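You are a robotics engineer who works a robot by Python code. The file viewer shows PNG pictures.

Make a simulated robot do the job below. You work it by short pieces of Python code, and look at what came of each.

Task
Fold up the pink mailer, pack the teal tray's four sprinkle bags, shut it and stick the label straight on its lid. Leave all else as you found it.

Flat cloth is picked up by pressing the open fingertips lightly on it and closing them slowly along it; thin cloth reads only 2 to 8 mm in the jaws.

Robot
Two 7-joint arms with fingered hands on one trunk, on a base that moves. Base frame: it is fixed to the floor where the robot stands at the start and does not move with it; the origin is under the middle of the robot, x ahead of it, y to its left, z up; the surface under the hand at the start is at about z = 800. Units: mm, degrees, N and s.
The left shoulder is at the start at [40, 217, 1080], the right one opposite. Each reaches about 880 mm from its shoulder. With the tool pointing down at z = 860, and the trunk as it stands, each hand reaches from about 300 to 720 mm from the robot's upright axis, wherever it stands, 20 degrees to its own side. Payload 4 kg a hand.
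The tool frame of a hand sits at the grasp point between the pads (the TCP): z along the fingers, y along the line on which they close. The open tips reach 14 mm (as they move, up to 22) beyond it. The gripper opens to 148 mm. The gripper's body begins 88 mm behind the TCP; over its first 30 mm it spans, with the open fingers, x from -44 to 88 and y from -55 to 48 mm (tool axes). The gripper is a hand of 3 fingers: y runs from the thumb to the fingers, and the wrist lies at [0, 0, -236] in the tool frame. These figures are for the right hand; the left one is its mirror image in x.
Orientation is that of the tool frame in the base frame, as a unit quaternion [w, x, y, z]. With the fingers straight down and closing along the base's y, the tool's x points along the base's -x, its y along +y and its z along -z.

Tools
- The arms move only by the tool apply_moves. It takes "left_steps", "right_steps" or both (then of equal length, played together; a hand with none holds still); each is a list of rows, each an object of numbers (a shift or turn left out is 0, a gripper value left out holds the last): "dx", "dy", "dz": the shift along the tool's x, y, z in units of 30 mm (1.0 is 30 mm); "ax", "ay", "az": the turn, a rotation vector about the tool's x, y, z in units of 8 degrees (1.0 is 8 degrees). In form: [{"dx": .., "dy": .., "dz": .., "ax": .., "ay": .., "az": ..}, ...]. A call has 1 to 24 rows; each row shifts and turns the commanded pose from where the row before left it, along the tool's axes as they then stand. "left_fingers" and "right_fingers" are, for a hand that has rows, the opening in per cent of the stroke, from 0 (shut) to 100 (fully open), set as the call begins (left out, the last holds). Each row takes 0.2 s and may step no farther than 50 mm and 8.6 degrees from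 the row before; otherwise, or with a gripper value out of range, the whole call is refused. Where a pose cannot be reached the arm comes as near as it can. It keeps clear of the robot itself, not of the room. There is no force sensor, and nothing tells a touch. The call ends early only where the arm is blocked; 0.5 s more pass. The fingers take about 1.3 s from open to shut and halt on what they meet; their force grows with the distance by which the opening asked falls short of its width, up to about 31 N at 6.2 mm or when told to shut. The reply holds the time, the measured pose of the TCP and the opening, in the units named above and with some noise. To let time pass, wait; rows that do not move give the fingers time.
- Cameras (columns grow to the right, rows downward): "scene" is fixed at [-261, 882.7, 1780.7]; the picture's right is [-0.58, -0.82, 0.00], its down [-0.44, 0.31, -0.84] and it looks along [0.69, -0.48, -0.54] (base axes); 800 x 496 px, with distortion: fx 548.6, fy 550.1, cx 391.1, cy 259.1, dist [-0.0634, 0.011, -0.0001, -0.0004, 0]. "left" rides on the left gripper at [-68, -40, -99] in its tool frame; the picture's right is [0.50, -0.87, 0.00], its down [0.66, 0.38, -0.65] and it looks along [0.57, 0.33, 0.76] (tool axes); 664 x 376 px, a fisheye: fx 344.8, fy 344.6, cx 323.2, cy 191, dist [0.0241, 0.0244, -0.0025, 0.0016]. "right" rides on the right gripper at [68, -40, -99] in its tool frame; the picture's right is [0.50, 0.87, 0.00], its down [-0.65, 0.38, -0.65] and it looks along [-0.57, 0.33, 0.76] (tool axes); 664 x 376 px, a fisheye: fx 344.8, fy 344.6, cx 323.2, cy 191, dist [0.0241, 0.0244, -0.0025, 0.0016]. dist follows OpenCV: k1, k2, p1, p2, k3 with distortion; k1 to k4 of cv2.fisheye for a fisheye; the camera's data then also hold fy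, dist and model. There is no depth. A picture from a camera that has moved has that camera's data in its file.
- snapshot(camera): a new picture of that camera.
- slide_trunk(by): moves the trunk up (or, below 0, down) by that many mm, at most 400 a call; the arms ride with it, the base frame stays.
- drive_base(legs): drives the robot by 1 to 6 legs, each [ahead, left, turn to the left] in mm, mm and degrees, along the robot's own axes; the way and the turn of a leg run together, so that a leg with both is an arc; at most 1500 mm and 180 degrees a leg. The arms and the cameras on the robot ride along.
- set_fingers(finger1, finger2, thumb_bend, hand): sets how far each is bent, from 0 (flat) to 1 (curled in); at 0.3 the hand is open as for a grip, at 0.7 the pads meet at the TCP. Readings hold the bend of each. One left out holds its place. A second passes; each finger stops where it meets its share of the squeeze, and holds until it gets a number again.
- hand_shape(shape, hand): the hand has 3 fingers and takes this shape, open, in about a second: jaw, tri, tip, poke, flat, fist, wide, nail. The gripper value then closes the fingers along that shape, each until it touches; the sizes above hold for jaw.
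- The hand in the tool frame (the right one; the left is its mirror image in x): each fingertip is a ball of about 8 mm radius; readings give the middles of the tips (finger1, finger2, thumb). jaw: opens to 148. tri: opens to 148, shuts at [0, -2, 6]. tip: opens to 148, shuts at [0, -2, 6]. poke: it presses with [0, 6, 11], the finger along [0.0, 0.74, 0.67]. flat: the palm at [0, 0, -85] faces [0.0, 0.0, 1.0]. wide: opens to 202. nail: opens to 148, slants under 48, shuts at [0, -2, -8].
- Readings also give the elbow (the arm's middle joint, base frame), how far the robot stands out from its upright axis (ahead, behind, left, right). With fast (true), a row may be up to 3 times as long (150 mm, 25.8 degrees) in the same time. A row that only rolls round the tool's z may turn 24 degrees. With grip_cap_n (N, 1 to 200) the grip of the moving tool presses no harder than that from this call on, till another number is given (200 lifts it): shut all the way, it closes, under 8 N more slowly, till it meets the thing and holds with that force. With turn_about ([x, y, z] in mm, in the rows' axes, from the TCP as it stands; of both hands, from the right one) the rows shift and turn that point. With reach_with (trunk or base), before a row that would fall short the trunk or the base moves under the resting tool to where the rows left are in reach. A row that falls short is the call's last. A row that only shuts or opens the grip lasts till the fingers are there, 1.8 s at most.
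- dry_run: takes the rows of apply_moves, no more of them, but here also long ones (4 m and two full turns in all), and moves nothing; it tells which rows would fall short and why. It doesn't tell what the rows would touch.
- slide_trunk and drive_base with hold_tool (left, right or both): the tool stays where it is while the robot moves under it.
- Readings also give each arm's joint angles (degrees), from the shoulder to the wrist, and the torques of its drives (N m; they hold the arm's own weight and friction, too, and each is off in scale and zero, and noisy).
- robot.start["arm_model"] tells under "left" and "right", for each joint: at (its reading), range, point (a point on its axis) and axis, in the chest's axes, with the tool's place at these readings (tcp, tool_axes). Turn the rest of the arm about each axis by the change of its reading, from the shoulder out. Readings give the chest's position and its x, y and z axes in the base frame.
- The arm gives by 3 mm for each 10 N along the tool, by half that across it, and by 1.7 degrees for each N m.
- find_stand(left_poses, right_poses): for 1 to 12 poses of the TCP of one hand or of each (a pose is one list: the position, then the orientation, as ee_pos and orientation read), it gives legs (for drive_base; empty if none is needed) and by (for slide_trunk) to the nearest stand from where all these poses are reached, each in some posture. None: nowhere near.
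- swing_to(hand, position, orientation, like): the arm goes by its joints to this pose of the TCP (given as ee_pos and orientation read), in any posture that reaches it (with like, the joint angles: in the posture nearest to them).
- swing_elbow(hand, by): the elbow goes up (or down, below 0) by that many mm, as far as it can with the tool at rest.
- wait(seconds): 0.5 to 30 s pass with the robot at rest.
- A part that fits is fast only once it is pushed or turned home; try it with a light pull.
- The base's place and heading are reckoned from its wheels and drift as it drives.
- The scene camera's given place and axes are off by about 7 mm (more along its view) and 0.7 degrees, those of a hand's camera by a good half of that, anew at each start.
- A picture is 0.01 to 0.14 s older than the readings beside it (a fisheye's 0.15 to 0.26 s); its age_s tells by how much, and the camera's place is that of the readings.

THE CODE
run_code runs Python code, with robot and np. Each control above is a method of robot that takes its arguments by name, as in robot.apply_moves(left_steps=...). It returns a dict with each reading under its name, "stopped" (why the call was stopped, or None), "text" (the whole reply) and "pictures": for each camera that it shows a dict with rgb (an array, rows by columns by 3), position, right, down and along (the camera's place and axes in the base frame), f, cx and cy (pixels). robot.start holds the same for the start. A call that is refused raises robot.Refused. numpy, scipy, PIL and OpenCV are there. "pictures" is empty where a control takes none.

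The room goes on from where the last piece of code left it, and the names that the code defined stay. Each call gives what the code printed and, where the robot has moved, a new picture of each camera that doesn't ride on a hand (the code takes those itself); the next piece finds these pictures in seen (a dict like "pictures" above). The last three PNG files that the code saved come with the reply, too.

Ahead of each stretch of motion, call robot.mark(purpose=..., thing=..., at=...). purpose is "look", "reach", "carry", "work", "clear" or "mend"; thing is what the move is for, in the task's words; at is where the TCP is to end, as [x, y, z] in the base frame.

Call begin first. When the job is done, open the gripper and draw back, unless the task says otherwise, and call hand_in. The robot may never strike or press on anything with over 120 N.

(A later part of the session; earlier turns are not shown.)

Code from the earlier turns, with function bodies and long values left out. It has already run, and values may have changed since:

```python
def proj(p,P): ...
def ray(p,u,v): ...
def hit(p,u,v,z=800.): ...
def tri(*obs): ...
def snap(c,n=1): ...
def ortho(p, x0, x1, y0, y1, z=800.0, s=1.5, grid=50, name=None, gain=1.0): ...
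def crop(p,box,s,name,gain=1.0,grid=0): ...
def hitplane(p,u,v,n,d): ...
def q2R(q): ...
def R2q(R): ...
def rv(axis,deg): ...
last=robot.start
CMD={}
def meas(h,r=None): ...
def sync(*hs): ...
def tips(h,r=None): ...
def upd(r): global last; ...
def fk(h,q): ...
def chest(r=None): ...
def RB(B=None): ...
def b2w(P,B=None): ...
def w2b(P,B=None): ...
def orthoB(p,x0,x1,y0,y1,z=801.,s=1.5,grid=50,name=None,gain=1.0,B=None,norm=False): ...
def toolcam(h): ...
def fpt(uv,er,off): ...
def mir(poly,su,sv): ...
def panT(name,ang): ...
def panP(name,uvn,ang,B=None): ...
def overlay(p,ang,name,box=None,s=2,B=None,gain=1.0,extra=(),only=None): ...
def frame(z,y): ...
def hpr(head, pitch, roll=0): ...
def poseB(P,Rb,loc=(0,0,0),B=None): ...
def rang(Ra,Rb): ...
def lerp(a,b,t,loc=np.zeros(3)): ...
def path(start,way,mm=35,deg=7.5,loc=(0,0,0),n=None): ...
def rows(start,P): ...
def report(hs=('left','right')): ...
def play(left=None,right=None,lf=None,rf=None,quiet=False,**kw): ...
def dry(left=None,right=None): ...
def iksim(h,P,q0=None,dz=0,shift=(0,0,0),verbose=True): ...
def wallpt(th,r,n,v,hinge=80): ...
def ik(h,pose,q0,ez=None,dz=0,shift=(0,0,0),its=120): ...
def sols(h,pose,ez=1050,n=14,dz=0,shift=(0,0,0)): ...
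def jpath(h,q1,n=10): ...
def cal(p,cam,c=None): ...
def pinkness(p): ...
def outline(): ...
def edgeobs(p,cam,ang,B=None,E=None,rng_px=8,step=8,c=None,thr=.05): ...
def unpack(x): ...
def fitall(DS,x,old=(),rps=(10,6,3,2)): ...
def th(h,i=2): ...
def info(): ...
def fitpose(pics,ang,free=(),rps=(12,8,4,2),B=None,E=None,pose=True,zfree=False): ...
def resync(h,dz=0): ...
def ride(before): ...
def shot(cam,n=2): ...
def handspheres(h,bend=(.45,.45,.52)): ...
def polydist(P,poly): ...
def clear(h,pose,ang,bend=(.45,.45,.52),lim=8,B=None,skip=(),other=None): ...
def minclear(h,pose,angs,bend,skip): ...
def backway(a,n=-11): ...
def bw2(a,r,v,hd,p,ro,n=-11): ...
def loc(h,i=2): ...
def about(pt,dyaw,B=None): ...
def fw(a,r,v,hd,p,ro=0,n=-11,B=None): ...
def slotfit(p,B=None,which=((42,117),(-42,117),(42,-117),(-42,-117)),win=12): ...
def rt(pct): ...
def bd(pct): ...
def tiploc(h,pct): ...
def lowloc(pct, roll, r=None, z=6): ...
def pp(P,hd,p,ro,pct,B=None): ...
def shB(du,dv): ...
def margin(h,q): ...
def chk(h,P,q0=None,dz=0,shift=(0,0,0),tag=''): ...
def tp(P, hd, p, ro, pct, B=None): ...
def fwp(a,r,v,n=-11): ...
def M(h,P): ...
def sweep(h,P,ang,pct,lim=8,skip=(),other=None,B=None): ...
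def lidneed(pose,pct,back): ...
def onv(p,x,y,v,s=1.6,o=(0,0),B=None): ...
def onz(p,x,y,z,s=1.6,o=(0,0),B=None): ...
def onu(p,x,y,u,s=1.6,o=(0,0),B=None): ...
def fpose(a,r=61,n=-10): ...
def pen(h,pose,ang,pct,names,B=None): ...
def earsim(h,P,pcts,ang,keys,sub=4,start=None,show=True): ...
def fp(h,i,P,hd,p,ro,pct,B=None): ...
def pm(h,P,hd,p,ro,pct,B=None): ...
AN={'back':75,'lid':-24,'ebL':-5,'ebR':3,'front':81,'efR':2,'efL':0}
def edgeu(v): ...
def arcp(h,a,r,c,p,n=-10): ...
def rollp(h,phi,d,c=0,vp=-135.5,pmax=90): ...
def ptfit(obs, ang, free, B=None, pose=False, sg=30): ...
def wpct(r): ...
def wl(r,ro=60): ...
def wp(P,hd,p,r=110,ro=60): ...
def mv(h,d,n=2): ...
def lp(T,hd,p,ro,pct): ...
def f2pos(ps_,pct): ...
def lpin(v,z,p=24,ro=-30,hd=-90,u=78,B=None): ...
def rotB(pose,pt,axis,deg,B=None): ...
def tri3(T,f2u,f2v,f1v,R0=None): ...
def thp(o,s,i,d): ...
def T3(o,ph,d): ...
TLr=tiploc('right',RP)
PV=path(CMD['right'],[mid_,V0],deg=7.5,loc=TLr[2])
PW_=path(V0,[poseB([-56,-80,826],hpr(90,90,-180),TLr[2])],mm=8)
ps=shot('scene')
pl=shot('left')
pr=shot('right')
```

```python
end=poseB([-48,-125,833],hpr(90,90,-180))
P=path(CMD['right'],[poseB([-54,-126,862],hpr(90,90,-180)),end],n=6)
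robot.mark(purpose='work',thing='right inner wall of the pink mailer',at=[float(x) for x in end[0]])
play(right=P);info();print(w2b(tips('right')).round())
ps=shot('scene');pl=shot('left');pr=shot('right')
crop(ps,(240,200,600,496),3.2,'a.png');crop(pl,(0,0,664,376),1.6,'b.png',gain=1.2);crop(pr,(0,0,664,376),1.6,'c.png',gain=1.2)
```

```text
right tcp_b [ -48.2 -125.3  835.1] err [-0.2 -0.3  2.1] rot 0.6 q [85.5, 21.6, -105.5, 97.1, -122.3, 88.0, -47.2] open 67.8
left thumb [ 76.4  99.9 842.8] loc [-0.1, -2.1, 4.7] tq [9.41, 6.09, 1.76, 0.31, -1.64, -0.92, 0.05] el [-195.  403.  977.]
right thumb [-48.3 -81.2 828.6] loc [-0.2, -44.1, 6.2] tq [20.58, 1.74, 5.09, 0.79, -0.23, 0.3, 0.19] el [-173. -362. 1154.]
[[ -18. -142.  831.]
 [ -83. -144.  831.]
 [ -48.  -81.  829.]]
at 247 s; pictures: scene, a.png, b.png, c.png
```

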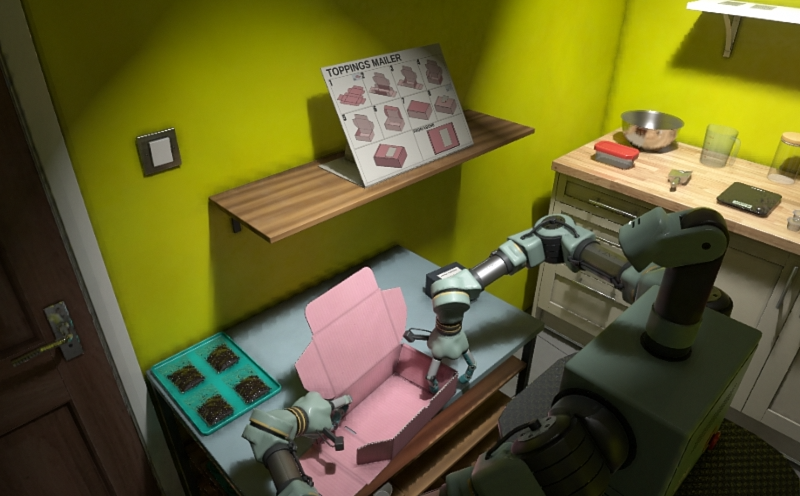

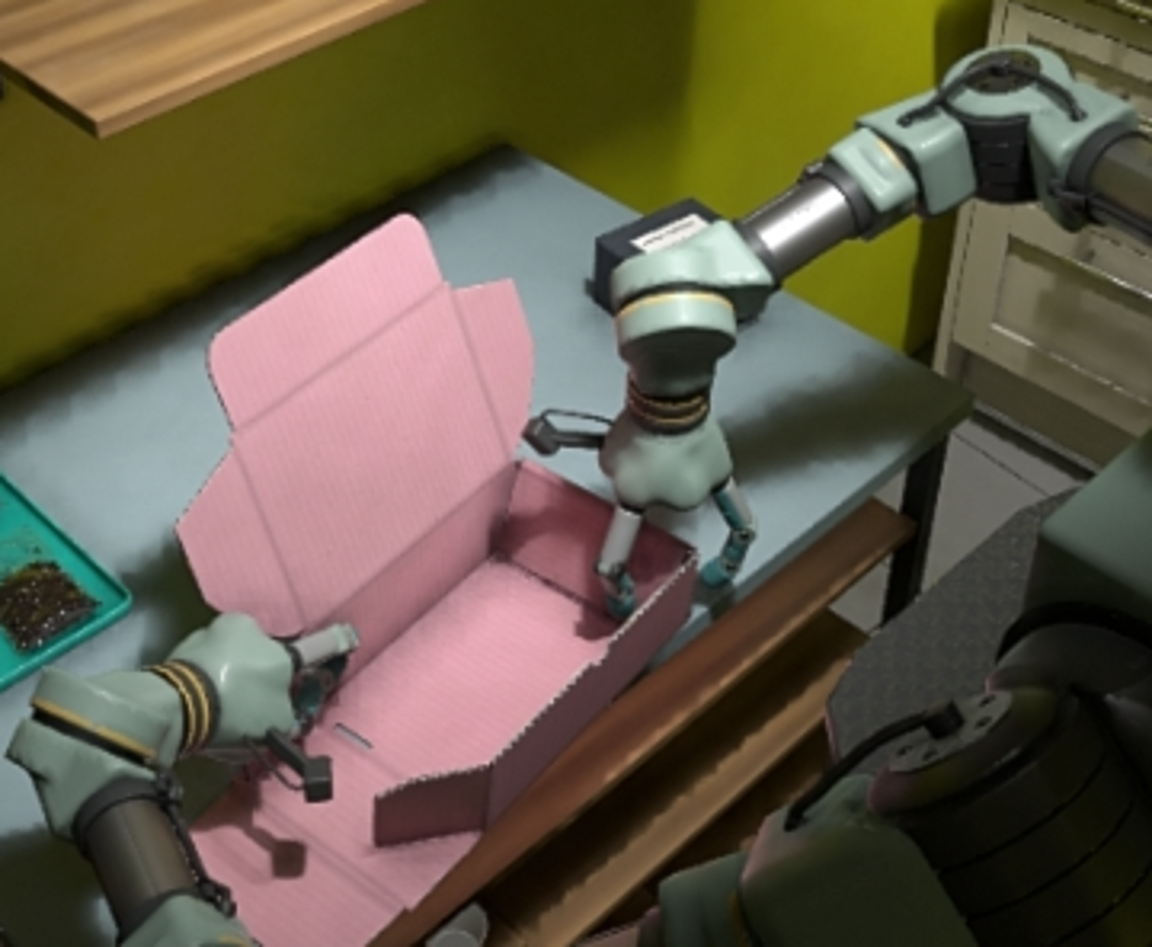

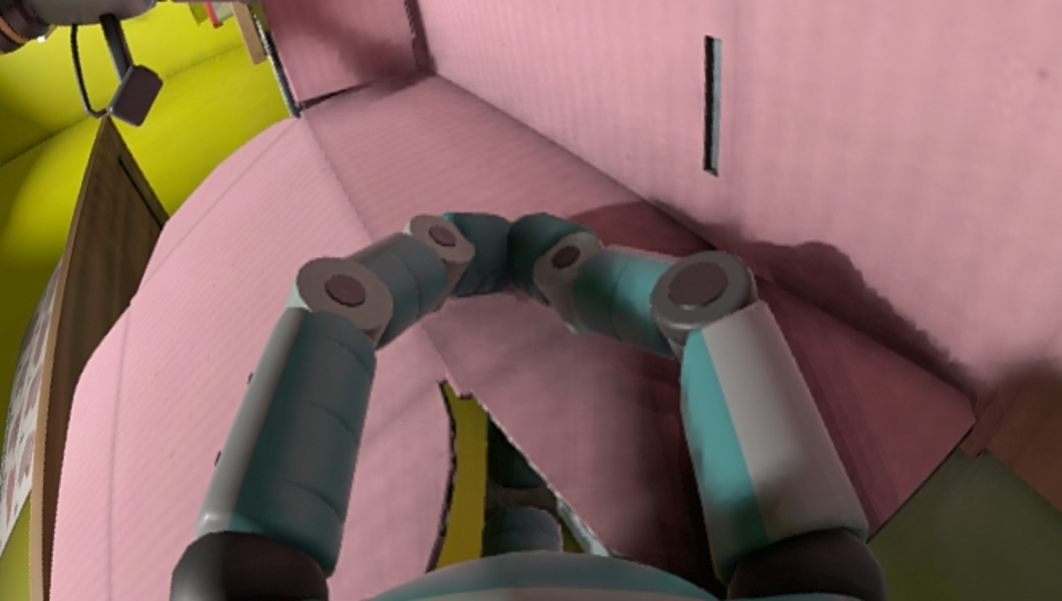

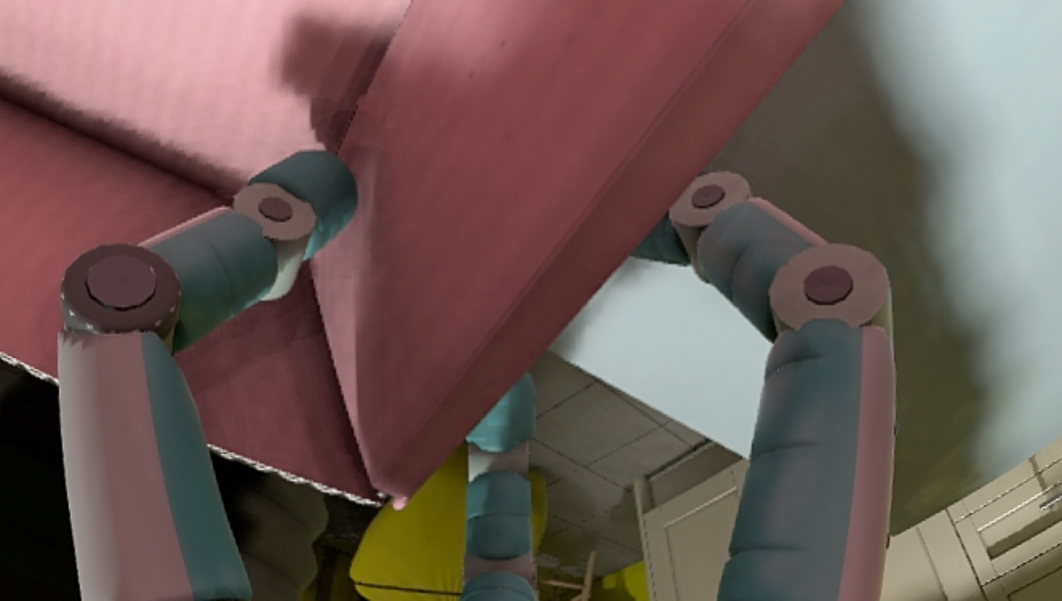

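```python
robot.mark(purpose='work',thing='right inner wall of the pink mailer',at=[float(x) for x in CMD['right'][0]])
play(right=[CMD['right']],rf=0);t=last['text'];print(t[:200]);print(t[-500:]);info();print(w2b(tips('right')).round())
ps=shot('scene');pl=shot('left');pr=shot('right')
crop(ps,(240,200,600,496),3.2,'a.png');crop(pl,(0,0,664,376),1.6,'b.png',gain=1.2);crop(pr,(0,0,664,376),1.6,'c.png',gain=1.2)
```

```text
right tcp_b [ -47.7 -126.3  833.8] err [ 0.3 -1.3  0.8] rot 0.6 q [85.5, 21.6, -105.5, 97.1, -122.4, 88.0, -47.0] open 34.1
time_s: 249.4
left_ee_pos: [503.3, 468.5, 846.7]
left_orientation: [0.516, 0.811, 0.276, -0.007]
left_opening: 0.6
left_shape: jaw
left_bend: [0.71, 0.69, 0.7]
left_fingertips: [[-2.2, 7.3, 6.4], [10.
-43.2, 5.5]]
right_joint angles: [85.5, 21.6, -105.5, 97.1, -122.4, 88.0, -47.0]
right_joint torques: [21.5, 0.18, 5.31, 0.81, 0.35, 0.21, 0.16]
right_elbow: [393.0, -46.0, 1157.4]
right joints allow a turn about the tool's z of: [250.0, -130.0]
trunk travel left (down, up): [-360.0, 145.0]
robot x, y, heading: [-38.4, 220.1, 7.8]
stands out: [620.0, 276.0, 505.0, 392.0]
chest position: [-33.4, 223.7, 1188.0]
chest axes: [[0.991, 0.1337, -0.003], [-0.1337, 0.991, -0.0007], [0.0028, 0.0011, 1.0]]
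left thumb [ 76.5  99.8 842.8] loc [-0.1, -2.1, 4.7] tq [9.48, 6.15, 1.58, 0.58, -1.64, -0.95, 0.07] el [-196.  403.  979.]
right thumb [-47.1 -83.1 827.9] loc [0.4, -43.2, 5.5] tq [21.5, 0.18, 5.31, 0.81, 0.35, 0.21, 0.16] el [-173. -360. 1157.]
[[ -43. -128.  828.]
 [ -55. -130.  828.]
 [ -47.  -83.  828.]]
at 249 s; pictures: scene, a.png, b.png, c.png
```

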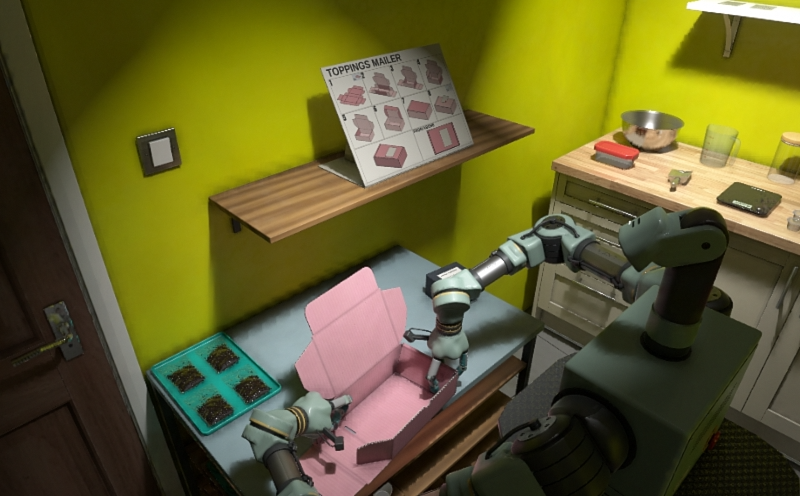

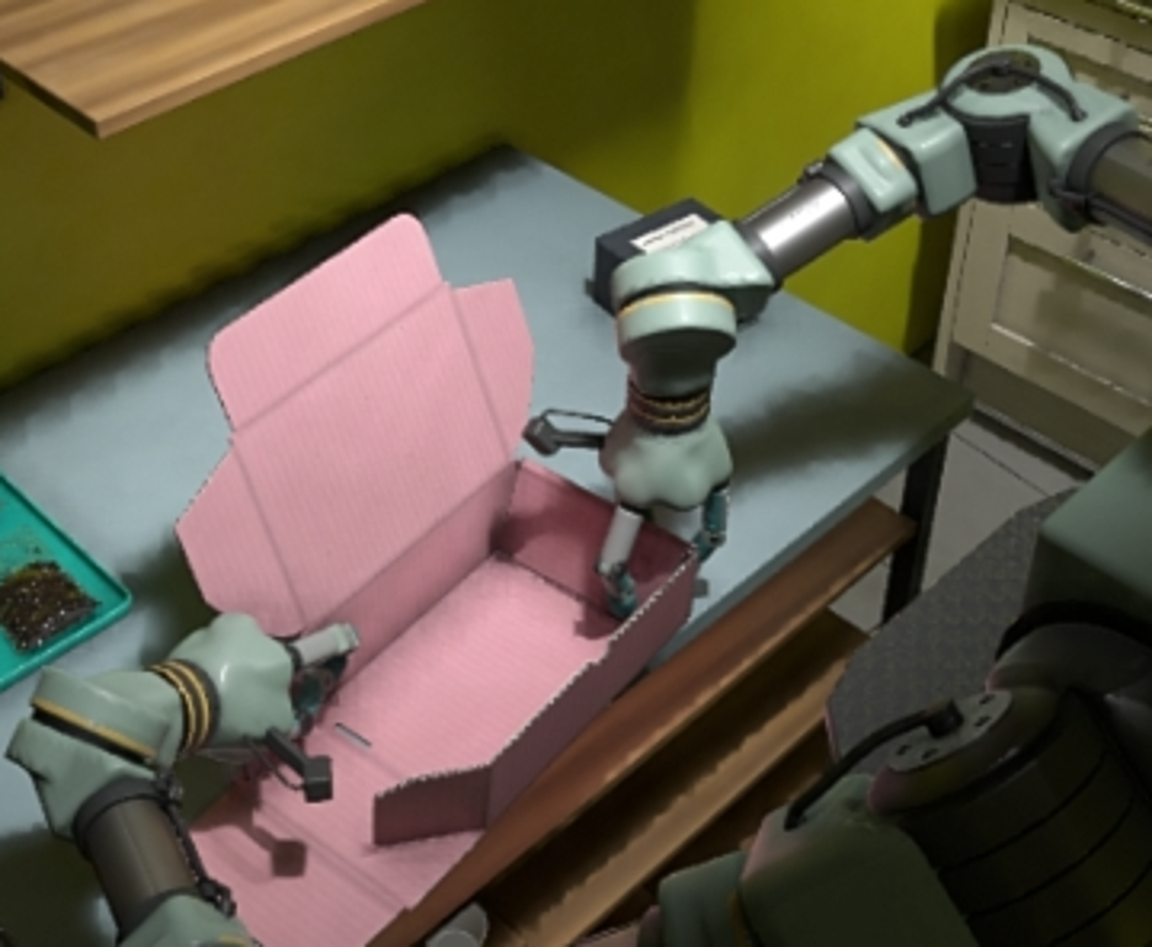

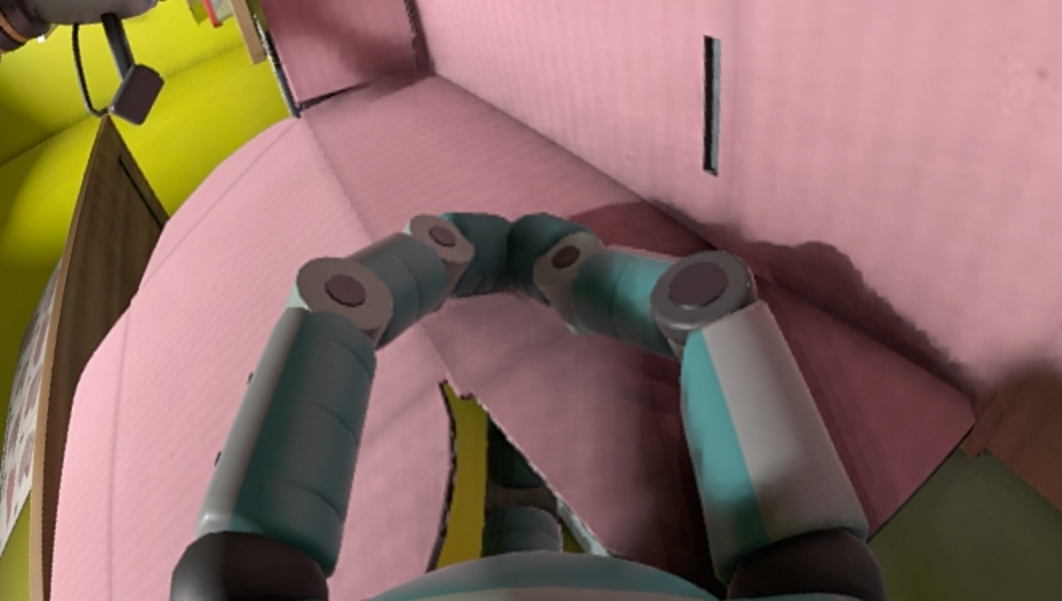

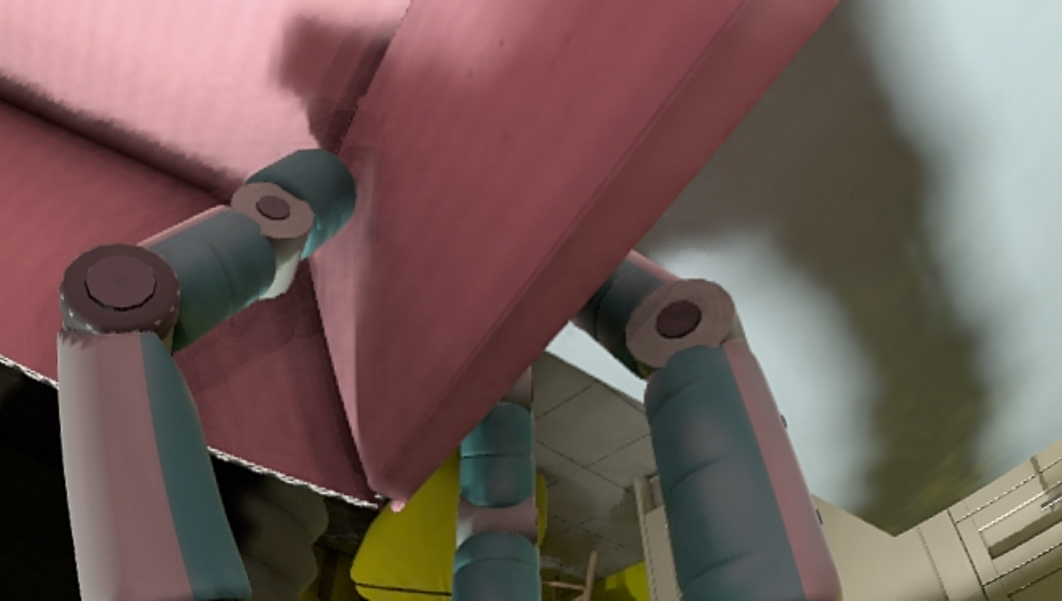

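```python
upd(robot.wait(seconds=3));t=last['text'];print(t);print(w2b(tips('right')).round(),last['right_opening'])
ps=shot('scene');pl=shot('left');pr=shot('right')
crop(ps,(240,200,600,496),3.2,'a.png');crop(pl,(0,0,664,376),1.6,'b.png',gain=1.2);crop(pr,(0,0,664,376),1.6,'c.png',gain=1.2)
```

```text
time_s: 252.4
left_ee_pos: [503.8, 467.7, 847.1]
left_orientation: [0.515, 0.811, 0.277, -0.006]
left_opening: 0.6
left_shape: jaw
left_bend: [0.71, 0.69, 0.7]
left_fingertips: [[-2.2, 7.3, 6.4], [10.2, 7.7, 4.2], [-0.1, -2.1, 4.7]]
left_joint angles: [41.0, 38.1, -39.4, 70.3, -92.2, 79.8, 99.4]
left_joint torques: [9.52, 4.46, 1.02, 1.03, -1.27, -0.29, 0.04]
left_elbow: [158.0, 678.8, 974.9]
right_ee_pos: [446.8, 212.0, 832.4]
right_orientation: [0.007, 0.99, 0.138, -0.002]
right_opening: 16.7
right_shape: jaw
right_bend: [0.72, 0.71, 0.58]
right_fingertips: [[2.6, -3.3, 5.9], [-5.7, -4.1, 6.6], [-0.1, -23.2, 1.5]]
right_joint angles: [85.5, 21.7, -105.7, 97.2, -122.5, 88.2, -47.0]
right_joint torques: [21.71, -1.15, 7.13, 1.06, 0.04, -1.22, 0.08]
right_elbow: [388.9, -50.8, 1152.3]
trunk travel left (down, up): [-360.0, 145.0]
robot x, y, heading: [-38.4, 220.1, 7.8]
stands out: [620.0, 276.0, 505.0, 393.0]
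chest position: [-34.5, 222.7, 1188.2]
chest axes: [[0.991, 0.1336, -0.0032], [-0.1336, 0.991, -0.0001], [0.0031, 0.0005, 1.0]]
[[ -46. -124.  826.]
 [ -55. -123.  826.]
 [ -49. -104.  831.]] 16.7
at 253 s; pictures: scene, a.png, b.png, c.png
```

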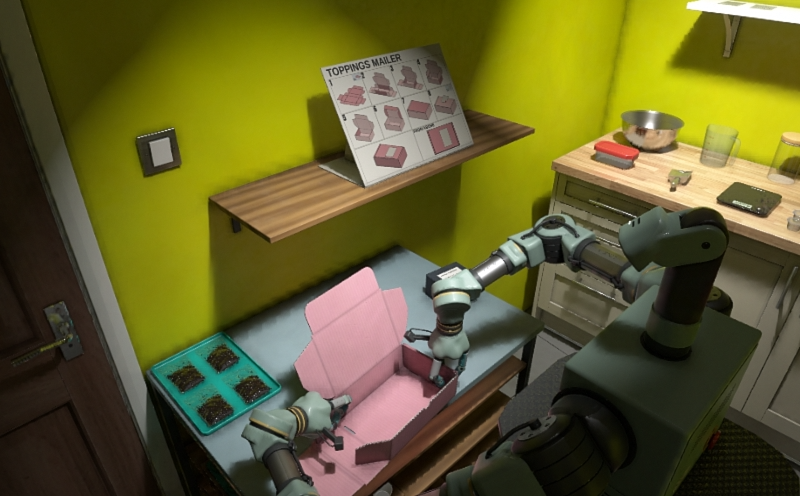

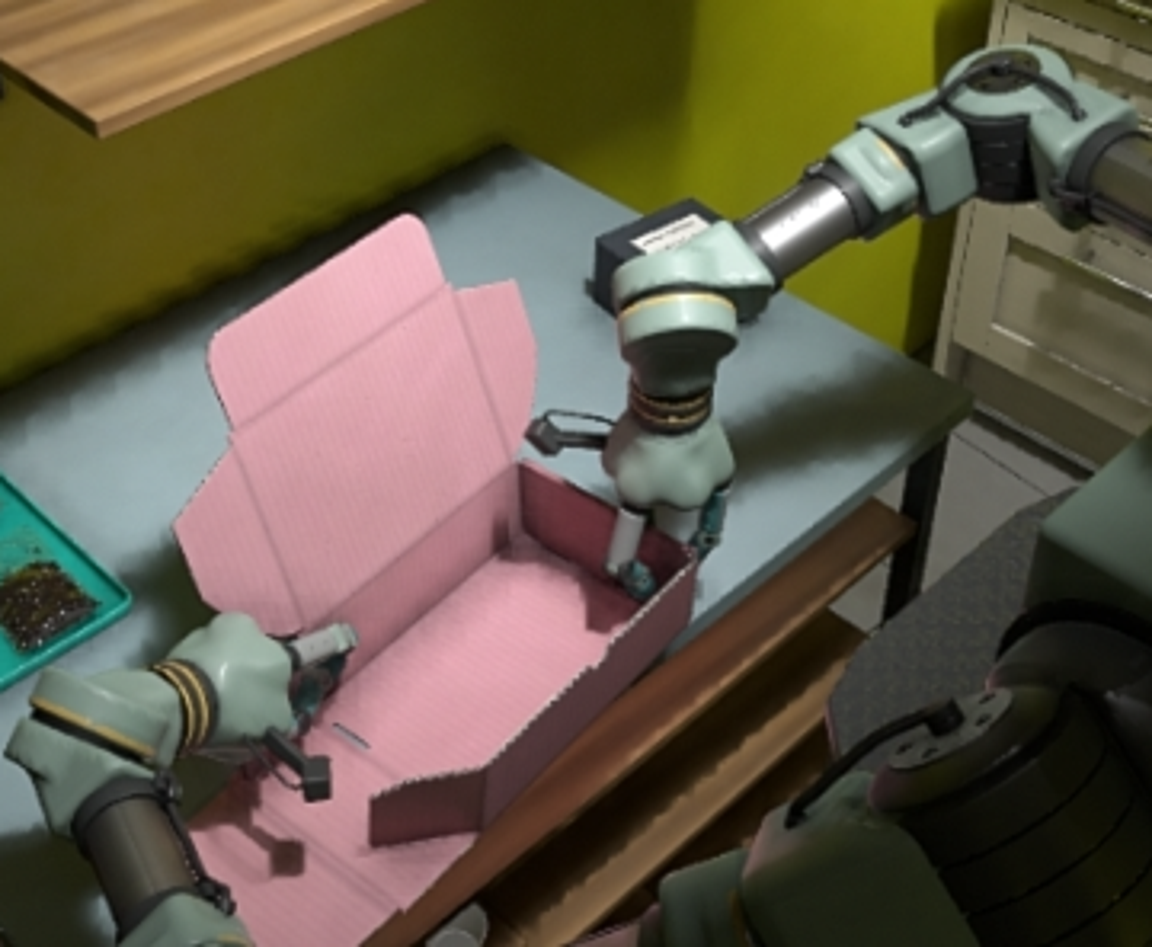

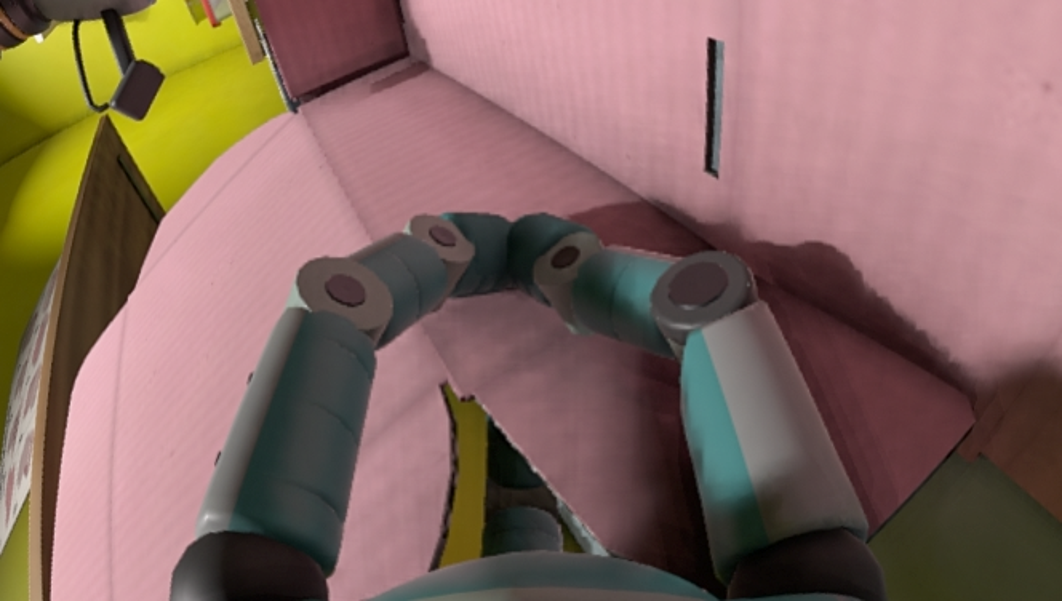

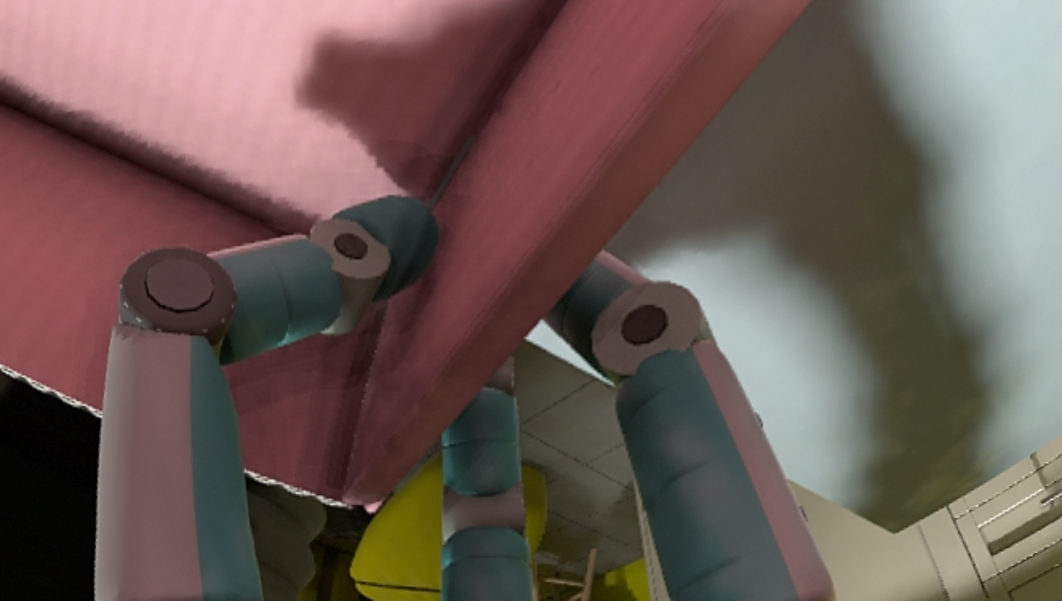

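```python
pl=shot('left',4);pr=shot('right',4);ps=shot('scene',4)
crop(pl,(150,0,310,90),6,'b.png',gain=1.6);crop(pr,(200,0,440,200),4.5,'c.png',gain=1.7);crop(ps,(380,330,480,410),10,'a.png',gain=1.5)
print({k:v for k,v in last.items() if k not in ('text','pictures')}.keys())
```

```text
dict_keys(['stopped', 'time_s', 'left_ee_pos', 'left_orientation', 'left_opening', 'left_shape', 'left_bend', 'left_fingertips', 'left_joint angles', 'left_joint torques', 'left_elbow', 'right_ee_pos', 'right_orientation', 'right_opening', 'right_shape', 'right_bend', 'right_fingertips', 'right_joint angles', 'right_joint torques', 'right_elbow', 'trunk travel left (down, up)', 'robot x, y, heading', 'stands out', 'chest position', 'chest axes'])
at 253 s; pictures: b.png, c.png, a.png
```

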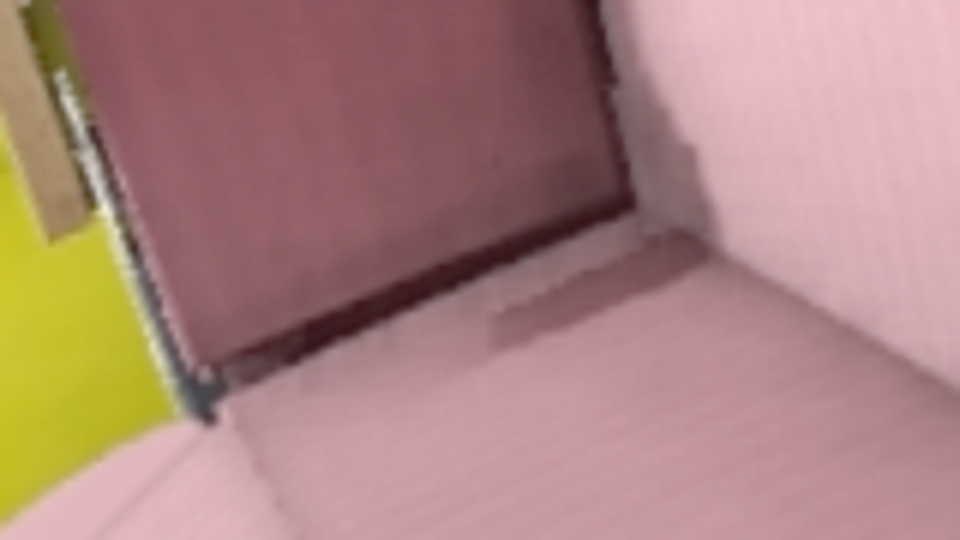

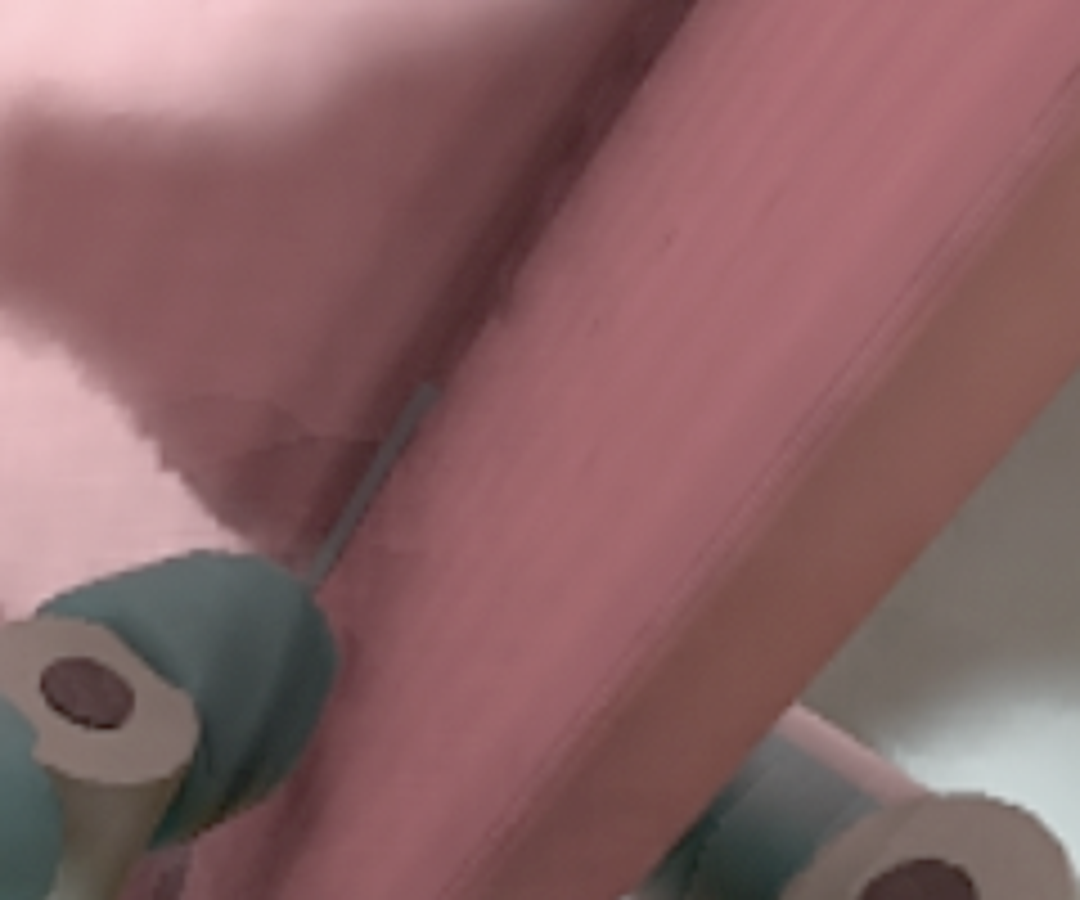

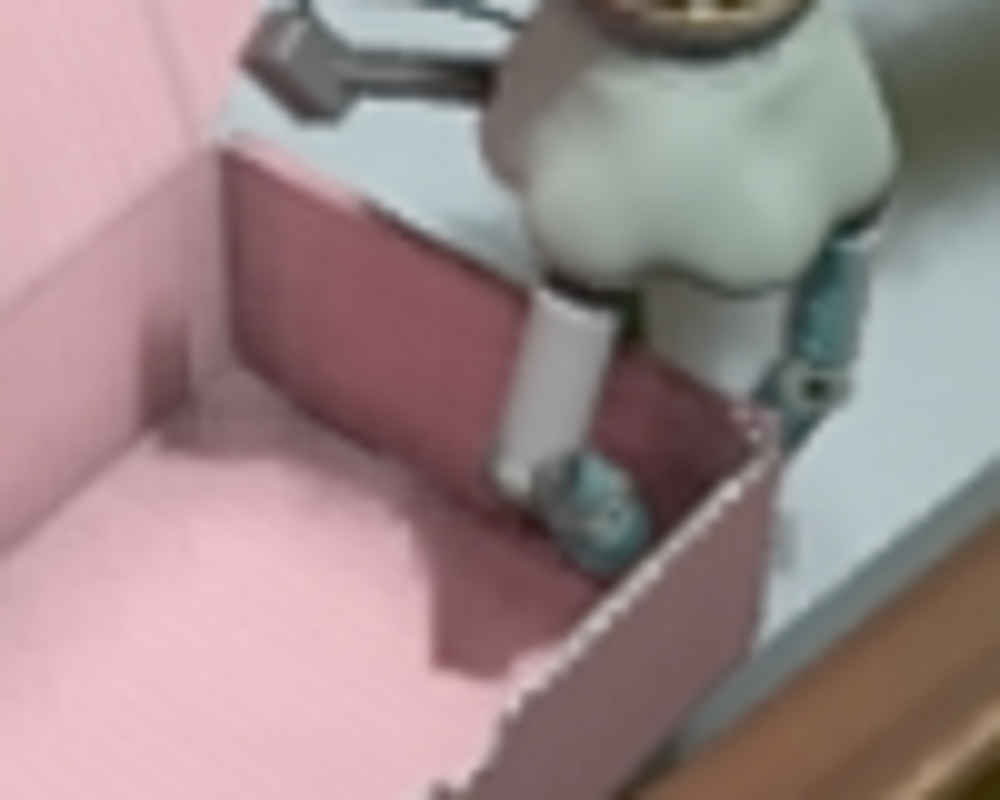

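```python
P=mv('right',[0,0,-5],2);robot.mark(purpose='work',thing='right inner wall of the pink mailer',at=[float(x) for x in P[-1][0]])
play(right=P+[P[-1]]*2);t=last['text'];print(t[:60],[l for l in t.split('\n') if not l.startswith(('left','right'))]);info();print(w2b(tips('right')).round(),last['right_opening'])
pl=shot('left',4);pr=shot('right',4);ps=shot('scene',4)
crop(pl,(150,0,310,90),6,'b.png',gain=1.6);crop(pr,(200,0,440,200),4.5,'c.png',gain=1.7);crop(ps,(380,330,480,410),10,'a.png',gain=1.5)
```

```text
right tcp_b [ -48.9 -128.4  832.2] err [-0.9 -3.4  4.2] rot 0.7 q [85.4, 21.6, -105.7, 97.0, -122.5, 87.9, -47.1] open 16.1
time_s: 253.5
left_ee_pos: [503.6, 467.7, 847.2]
left_orient ['time_s: 253.5', 'trunk travel left (down, up): [-360.0, 145.0]', 'robot x, y, heading: [-38.4, 220.1, 7.8]', 'stands out: [620.0, 276.0, 504.0, 393.0]', 'chest position: [-35.7, 222.8, 1188.3]', 'chest axes: [[0.991, 0.1336, -0.0023], [-0.1336, 0.991, -0.0001], [0.0022, 0.0004, 1.0]]']
left thumb [ 76.6  99.  843.3] loc [-0.1, -2.1, 4.7] tq [9.7, 4.26, 1.01, 1.06, -1.15, -0.06, 0.06] el [-198.  398.  979.]
right thumb [ -49.  -105.2  830.5] loc [-0.1, -23.2, 1.5] tq [17.92, -0.55, 5.56, 0.86, -0.05, -1.83, 0.1] el [-178. -363. 1153.]
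[[ -46. -125.  826.]
 [ -55. -124.  826.]
 [ -49. -105.  830.]] 16.1
at 254 s; pictures: scene, b.png, c.png, a.png
```

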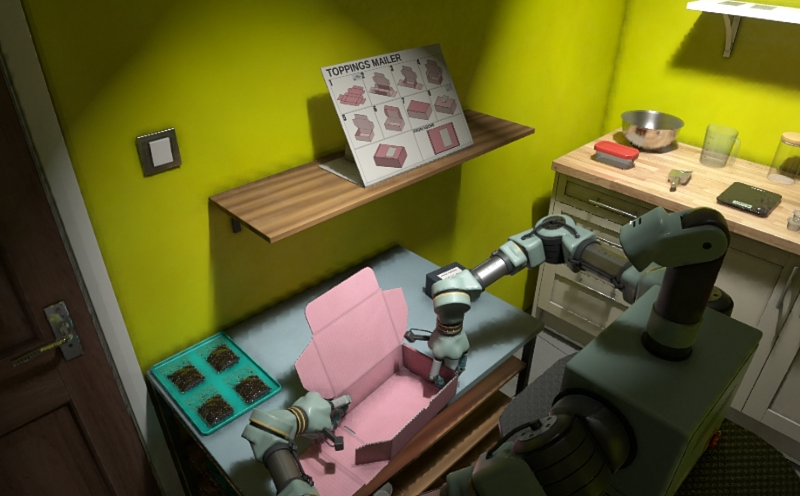

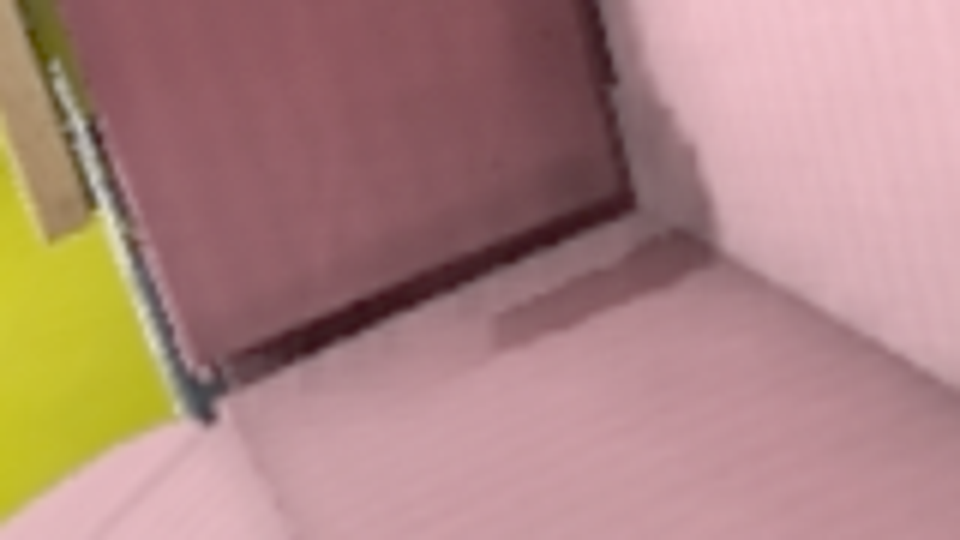

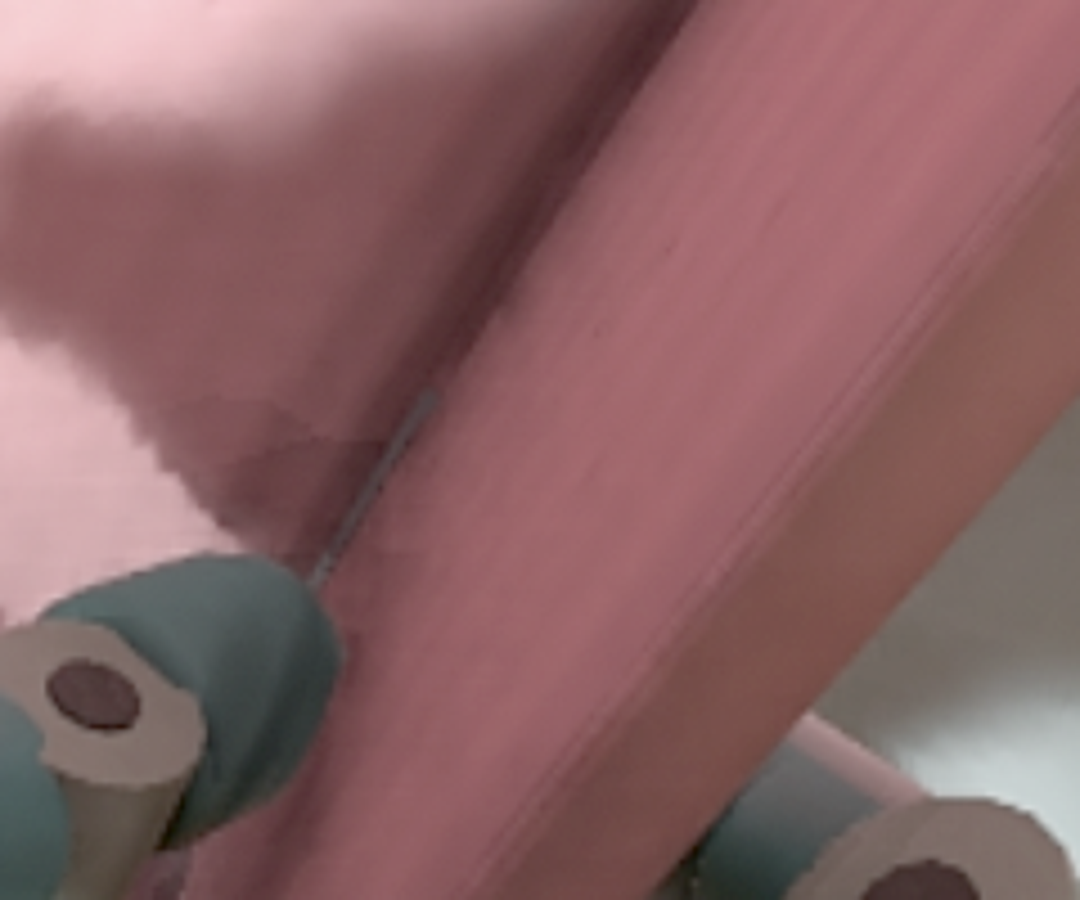

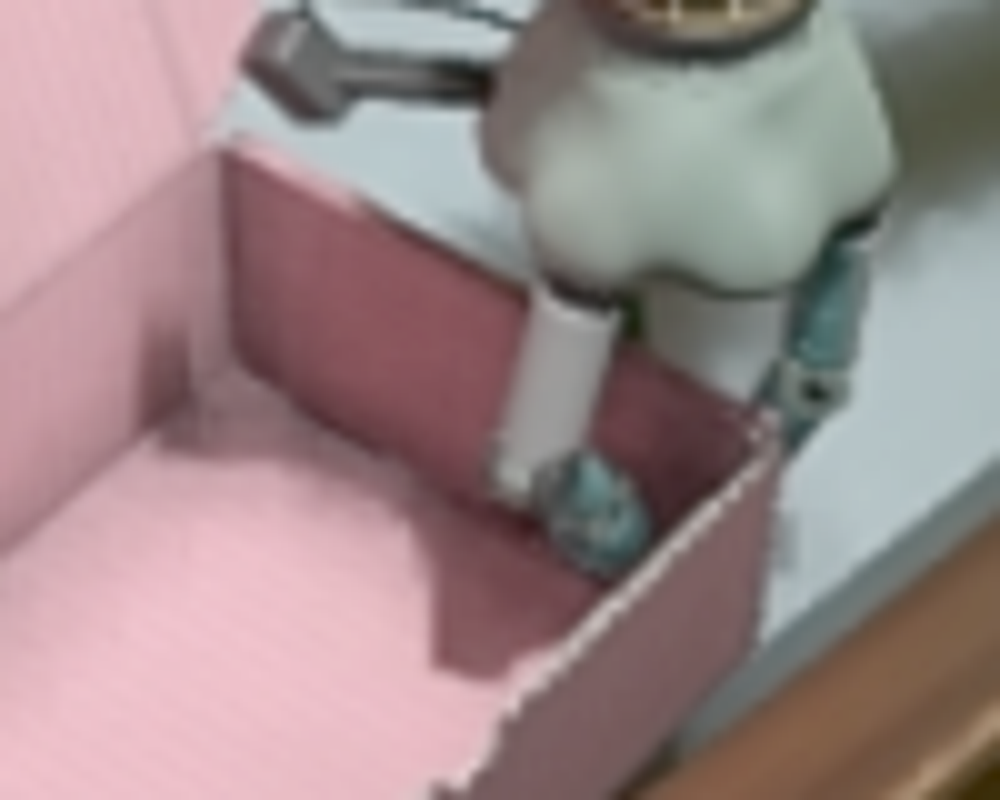

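```python
P=mv('right',[0,0,5],1);robot.mark(purpose='clear',thing='right side wall of the pink mailer',at=[float(x) for x in P[-1][0]])
play(right=P+[P[-1]]*3,rf=42);t=last['text'];print([l for l in t.split('\n') if not l.startswith(('left','right'))]);info();print(w2b(tips('right')).round(),last['right_opening'])
pl=shot('left',4);pr=shot('right',4);ps=shot('scene',4)
crop(pl,(150,0,310,90),6,'b.png',gain=1.6);crop(pr,(100,0,500,300),2.8,'c.png',gain=1.7);crop(ps,(380,330,480,410),10,'a.png',gain=1.5)
```

```text
right tcp_b [ -48.1 -125.5  833. ] err [-0.1 -0.5  0. ] rot 0.6 q [85.5, 21.5, -105.6, 97.1, -122.4, 88.0, -47.0] open 64.1
['time_s: 255.6', 'trunk travel left (down, up): [-360.0, 145.0]', 'robot x, y, heading: [-38.4, 220.1, 7.8]', 'stands out: [620.0, 276.0, 505.0, 391.0]', 'chest position: [-34.9, 223.3, 1189.0]', 'chest axes: [[0.991, 0.1337, -0.0034], [-0.1337, 0.991, -0.0009], [0.0032, 0.0013, 1.0]]']
left thumb [ 76.8  99.  843.2] loc [-0.1, -2.1, 4.7] tq [9.13, 5.41, 1.18, 0.86, -1.36, -0.31, 0.06] el [-196.  403.  980.]
right thumb [-48.3 -86.  827.1] loc [-0.4, -39.6, 5.6] tq [21.23, 1.37, 5.62, 0.47, 0.15, -0.03, 0.02] el [-174. -360. 1155.]
[[ -14. -146.  827.]
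 [ -82. -146.  828.]
 [ -48.  -86.  827.]] 64.1
at 256 s; pictures: scene, b.png, c.png, a.png
```

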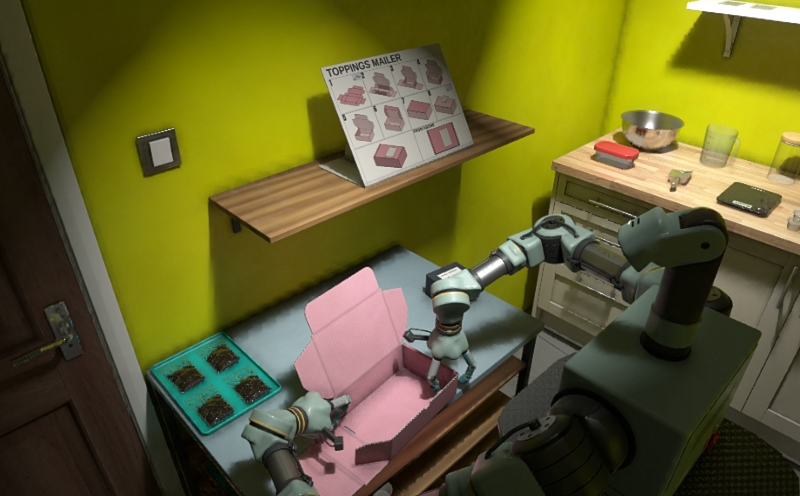

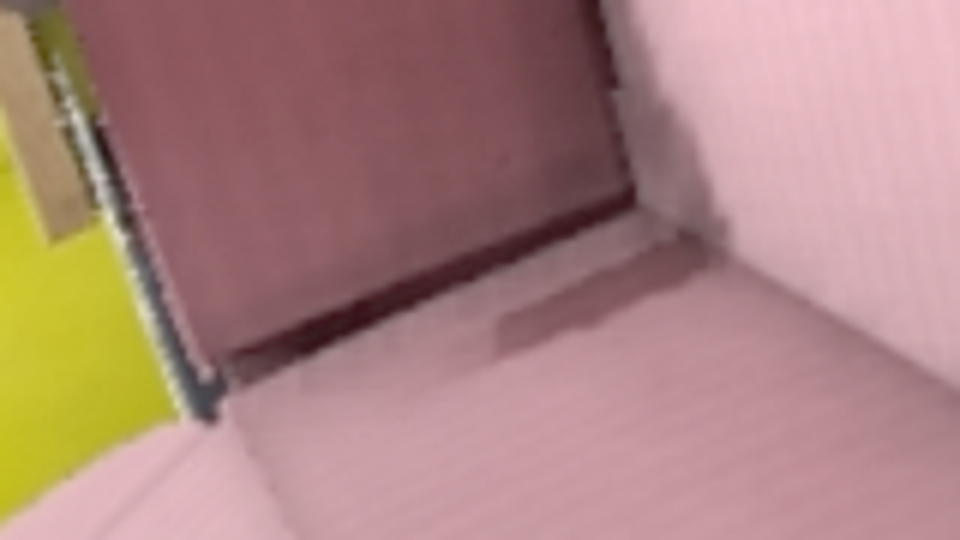

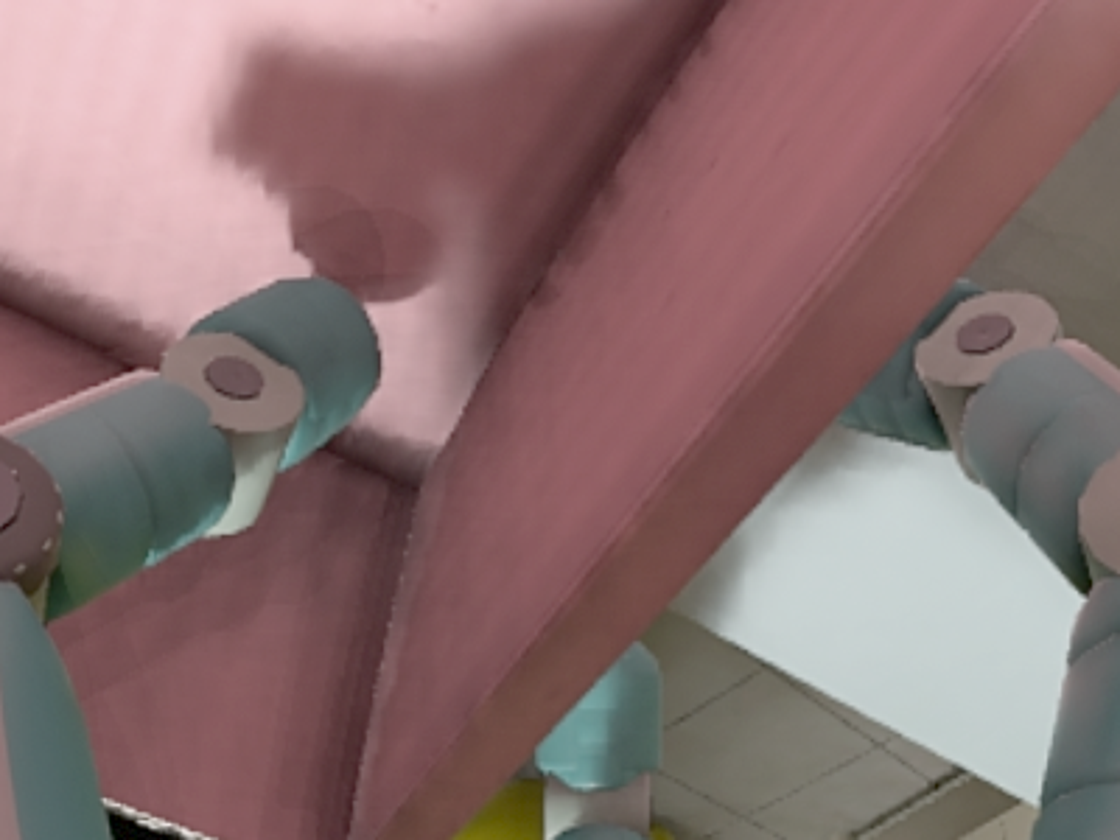

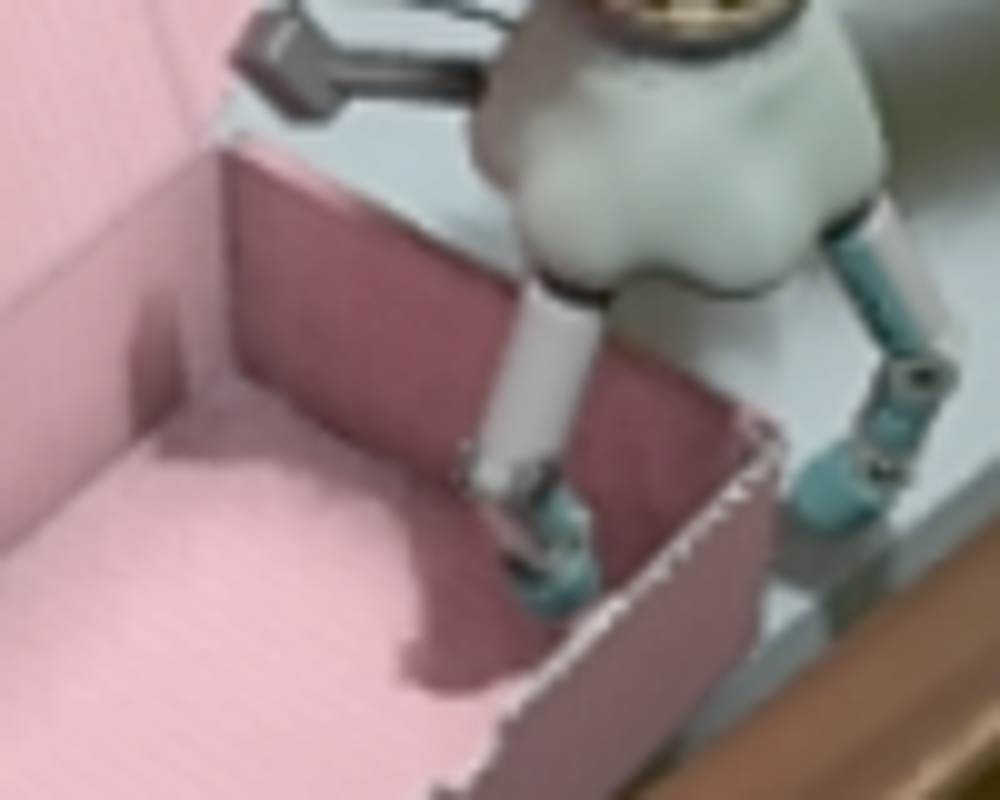

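```python
AN.update(back=87,front=88,oR=90,sR=90,iR=90,efR=90,ebR=90,lid=-22,efL=39,ebL=8)
o3=(240,230)
crop(ps,(240,230,580,496),3.6,'a.png',gain=1.1)
overlay(ps,AN,'b.png',(240,230,580,496),3.6,gain=1.1)
overlay(pl,AN,'c.png',None,1.6)
```

```text
at 256 s; pictures: a.png, b.png, c.png
```

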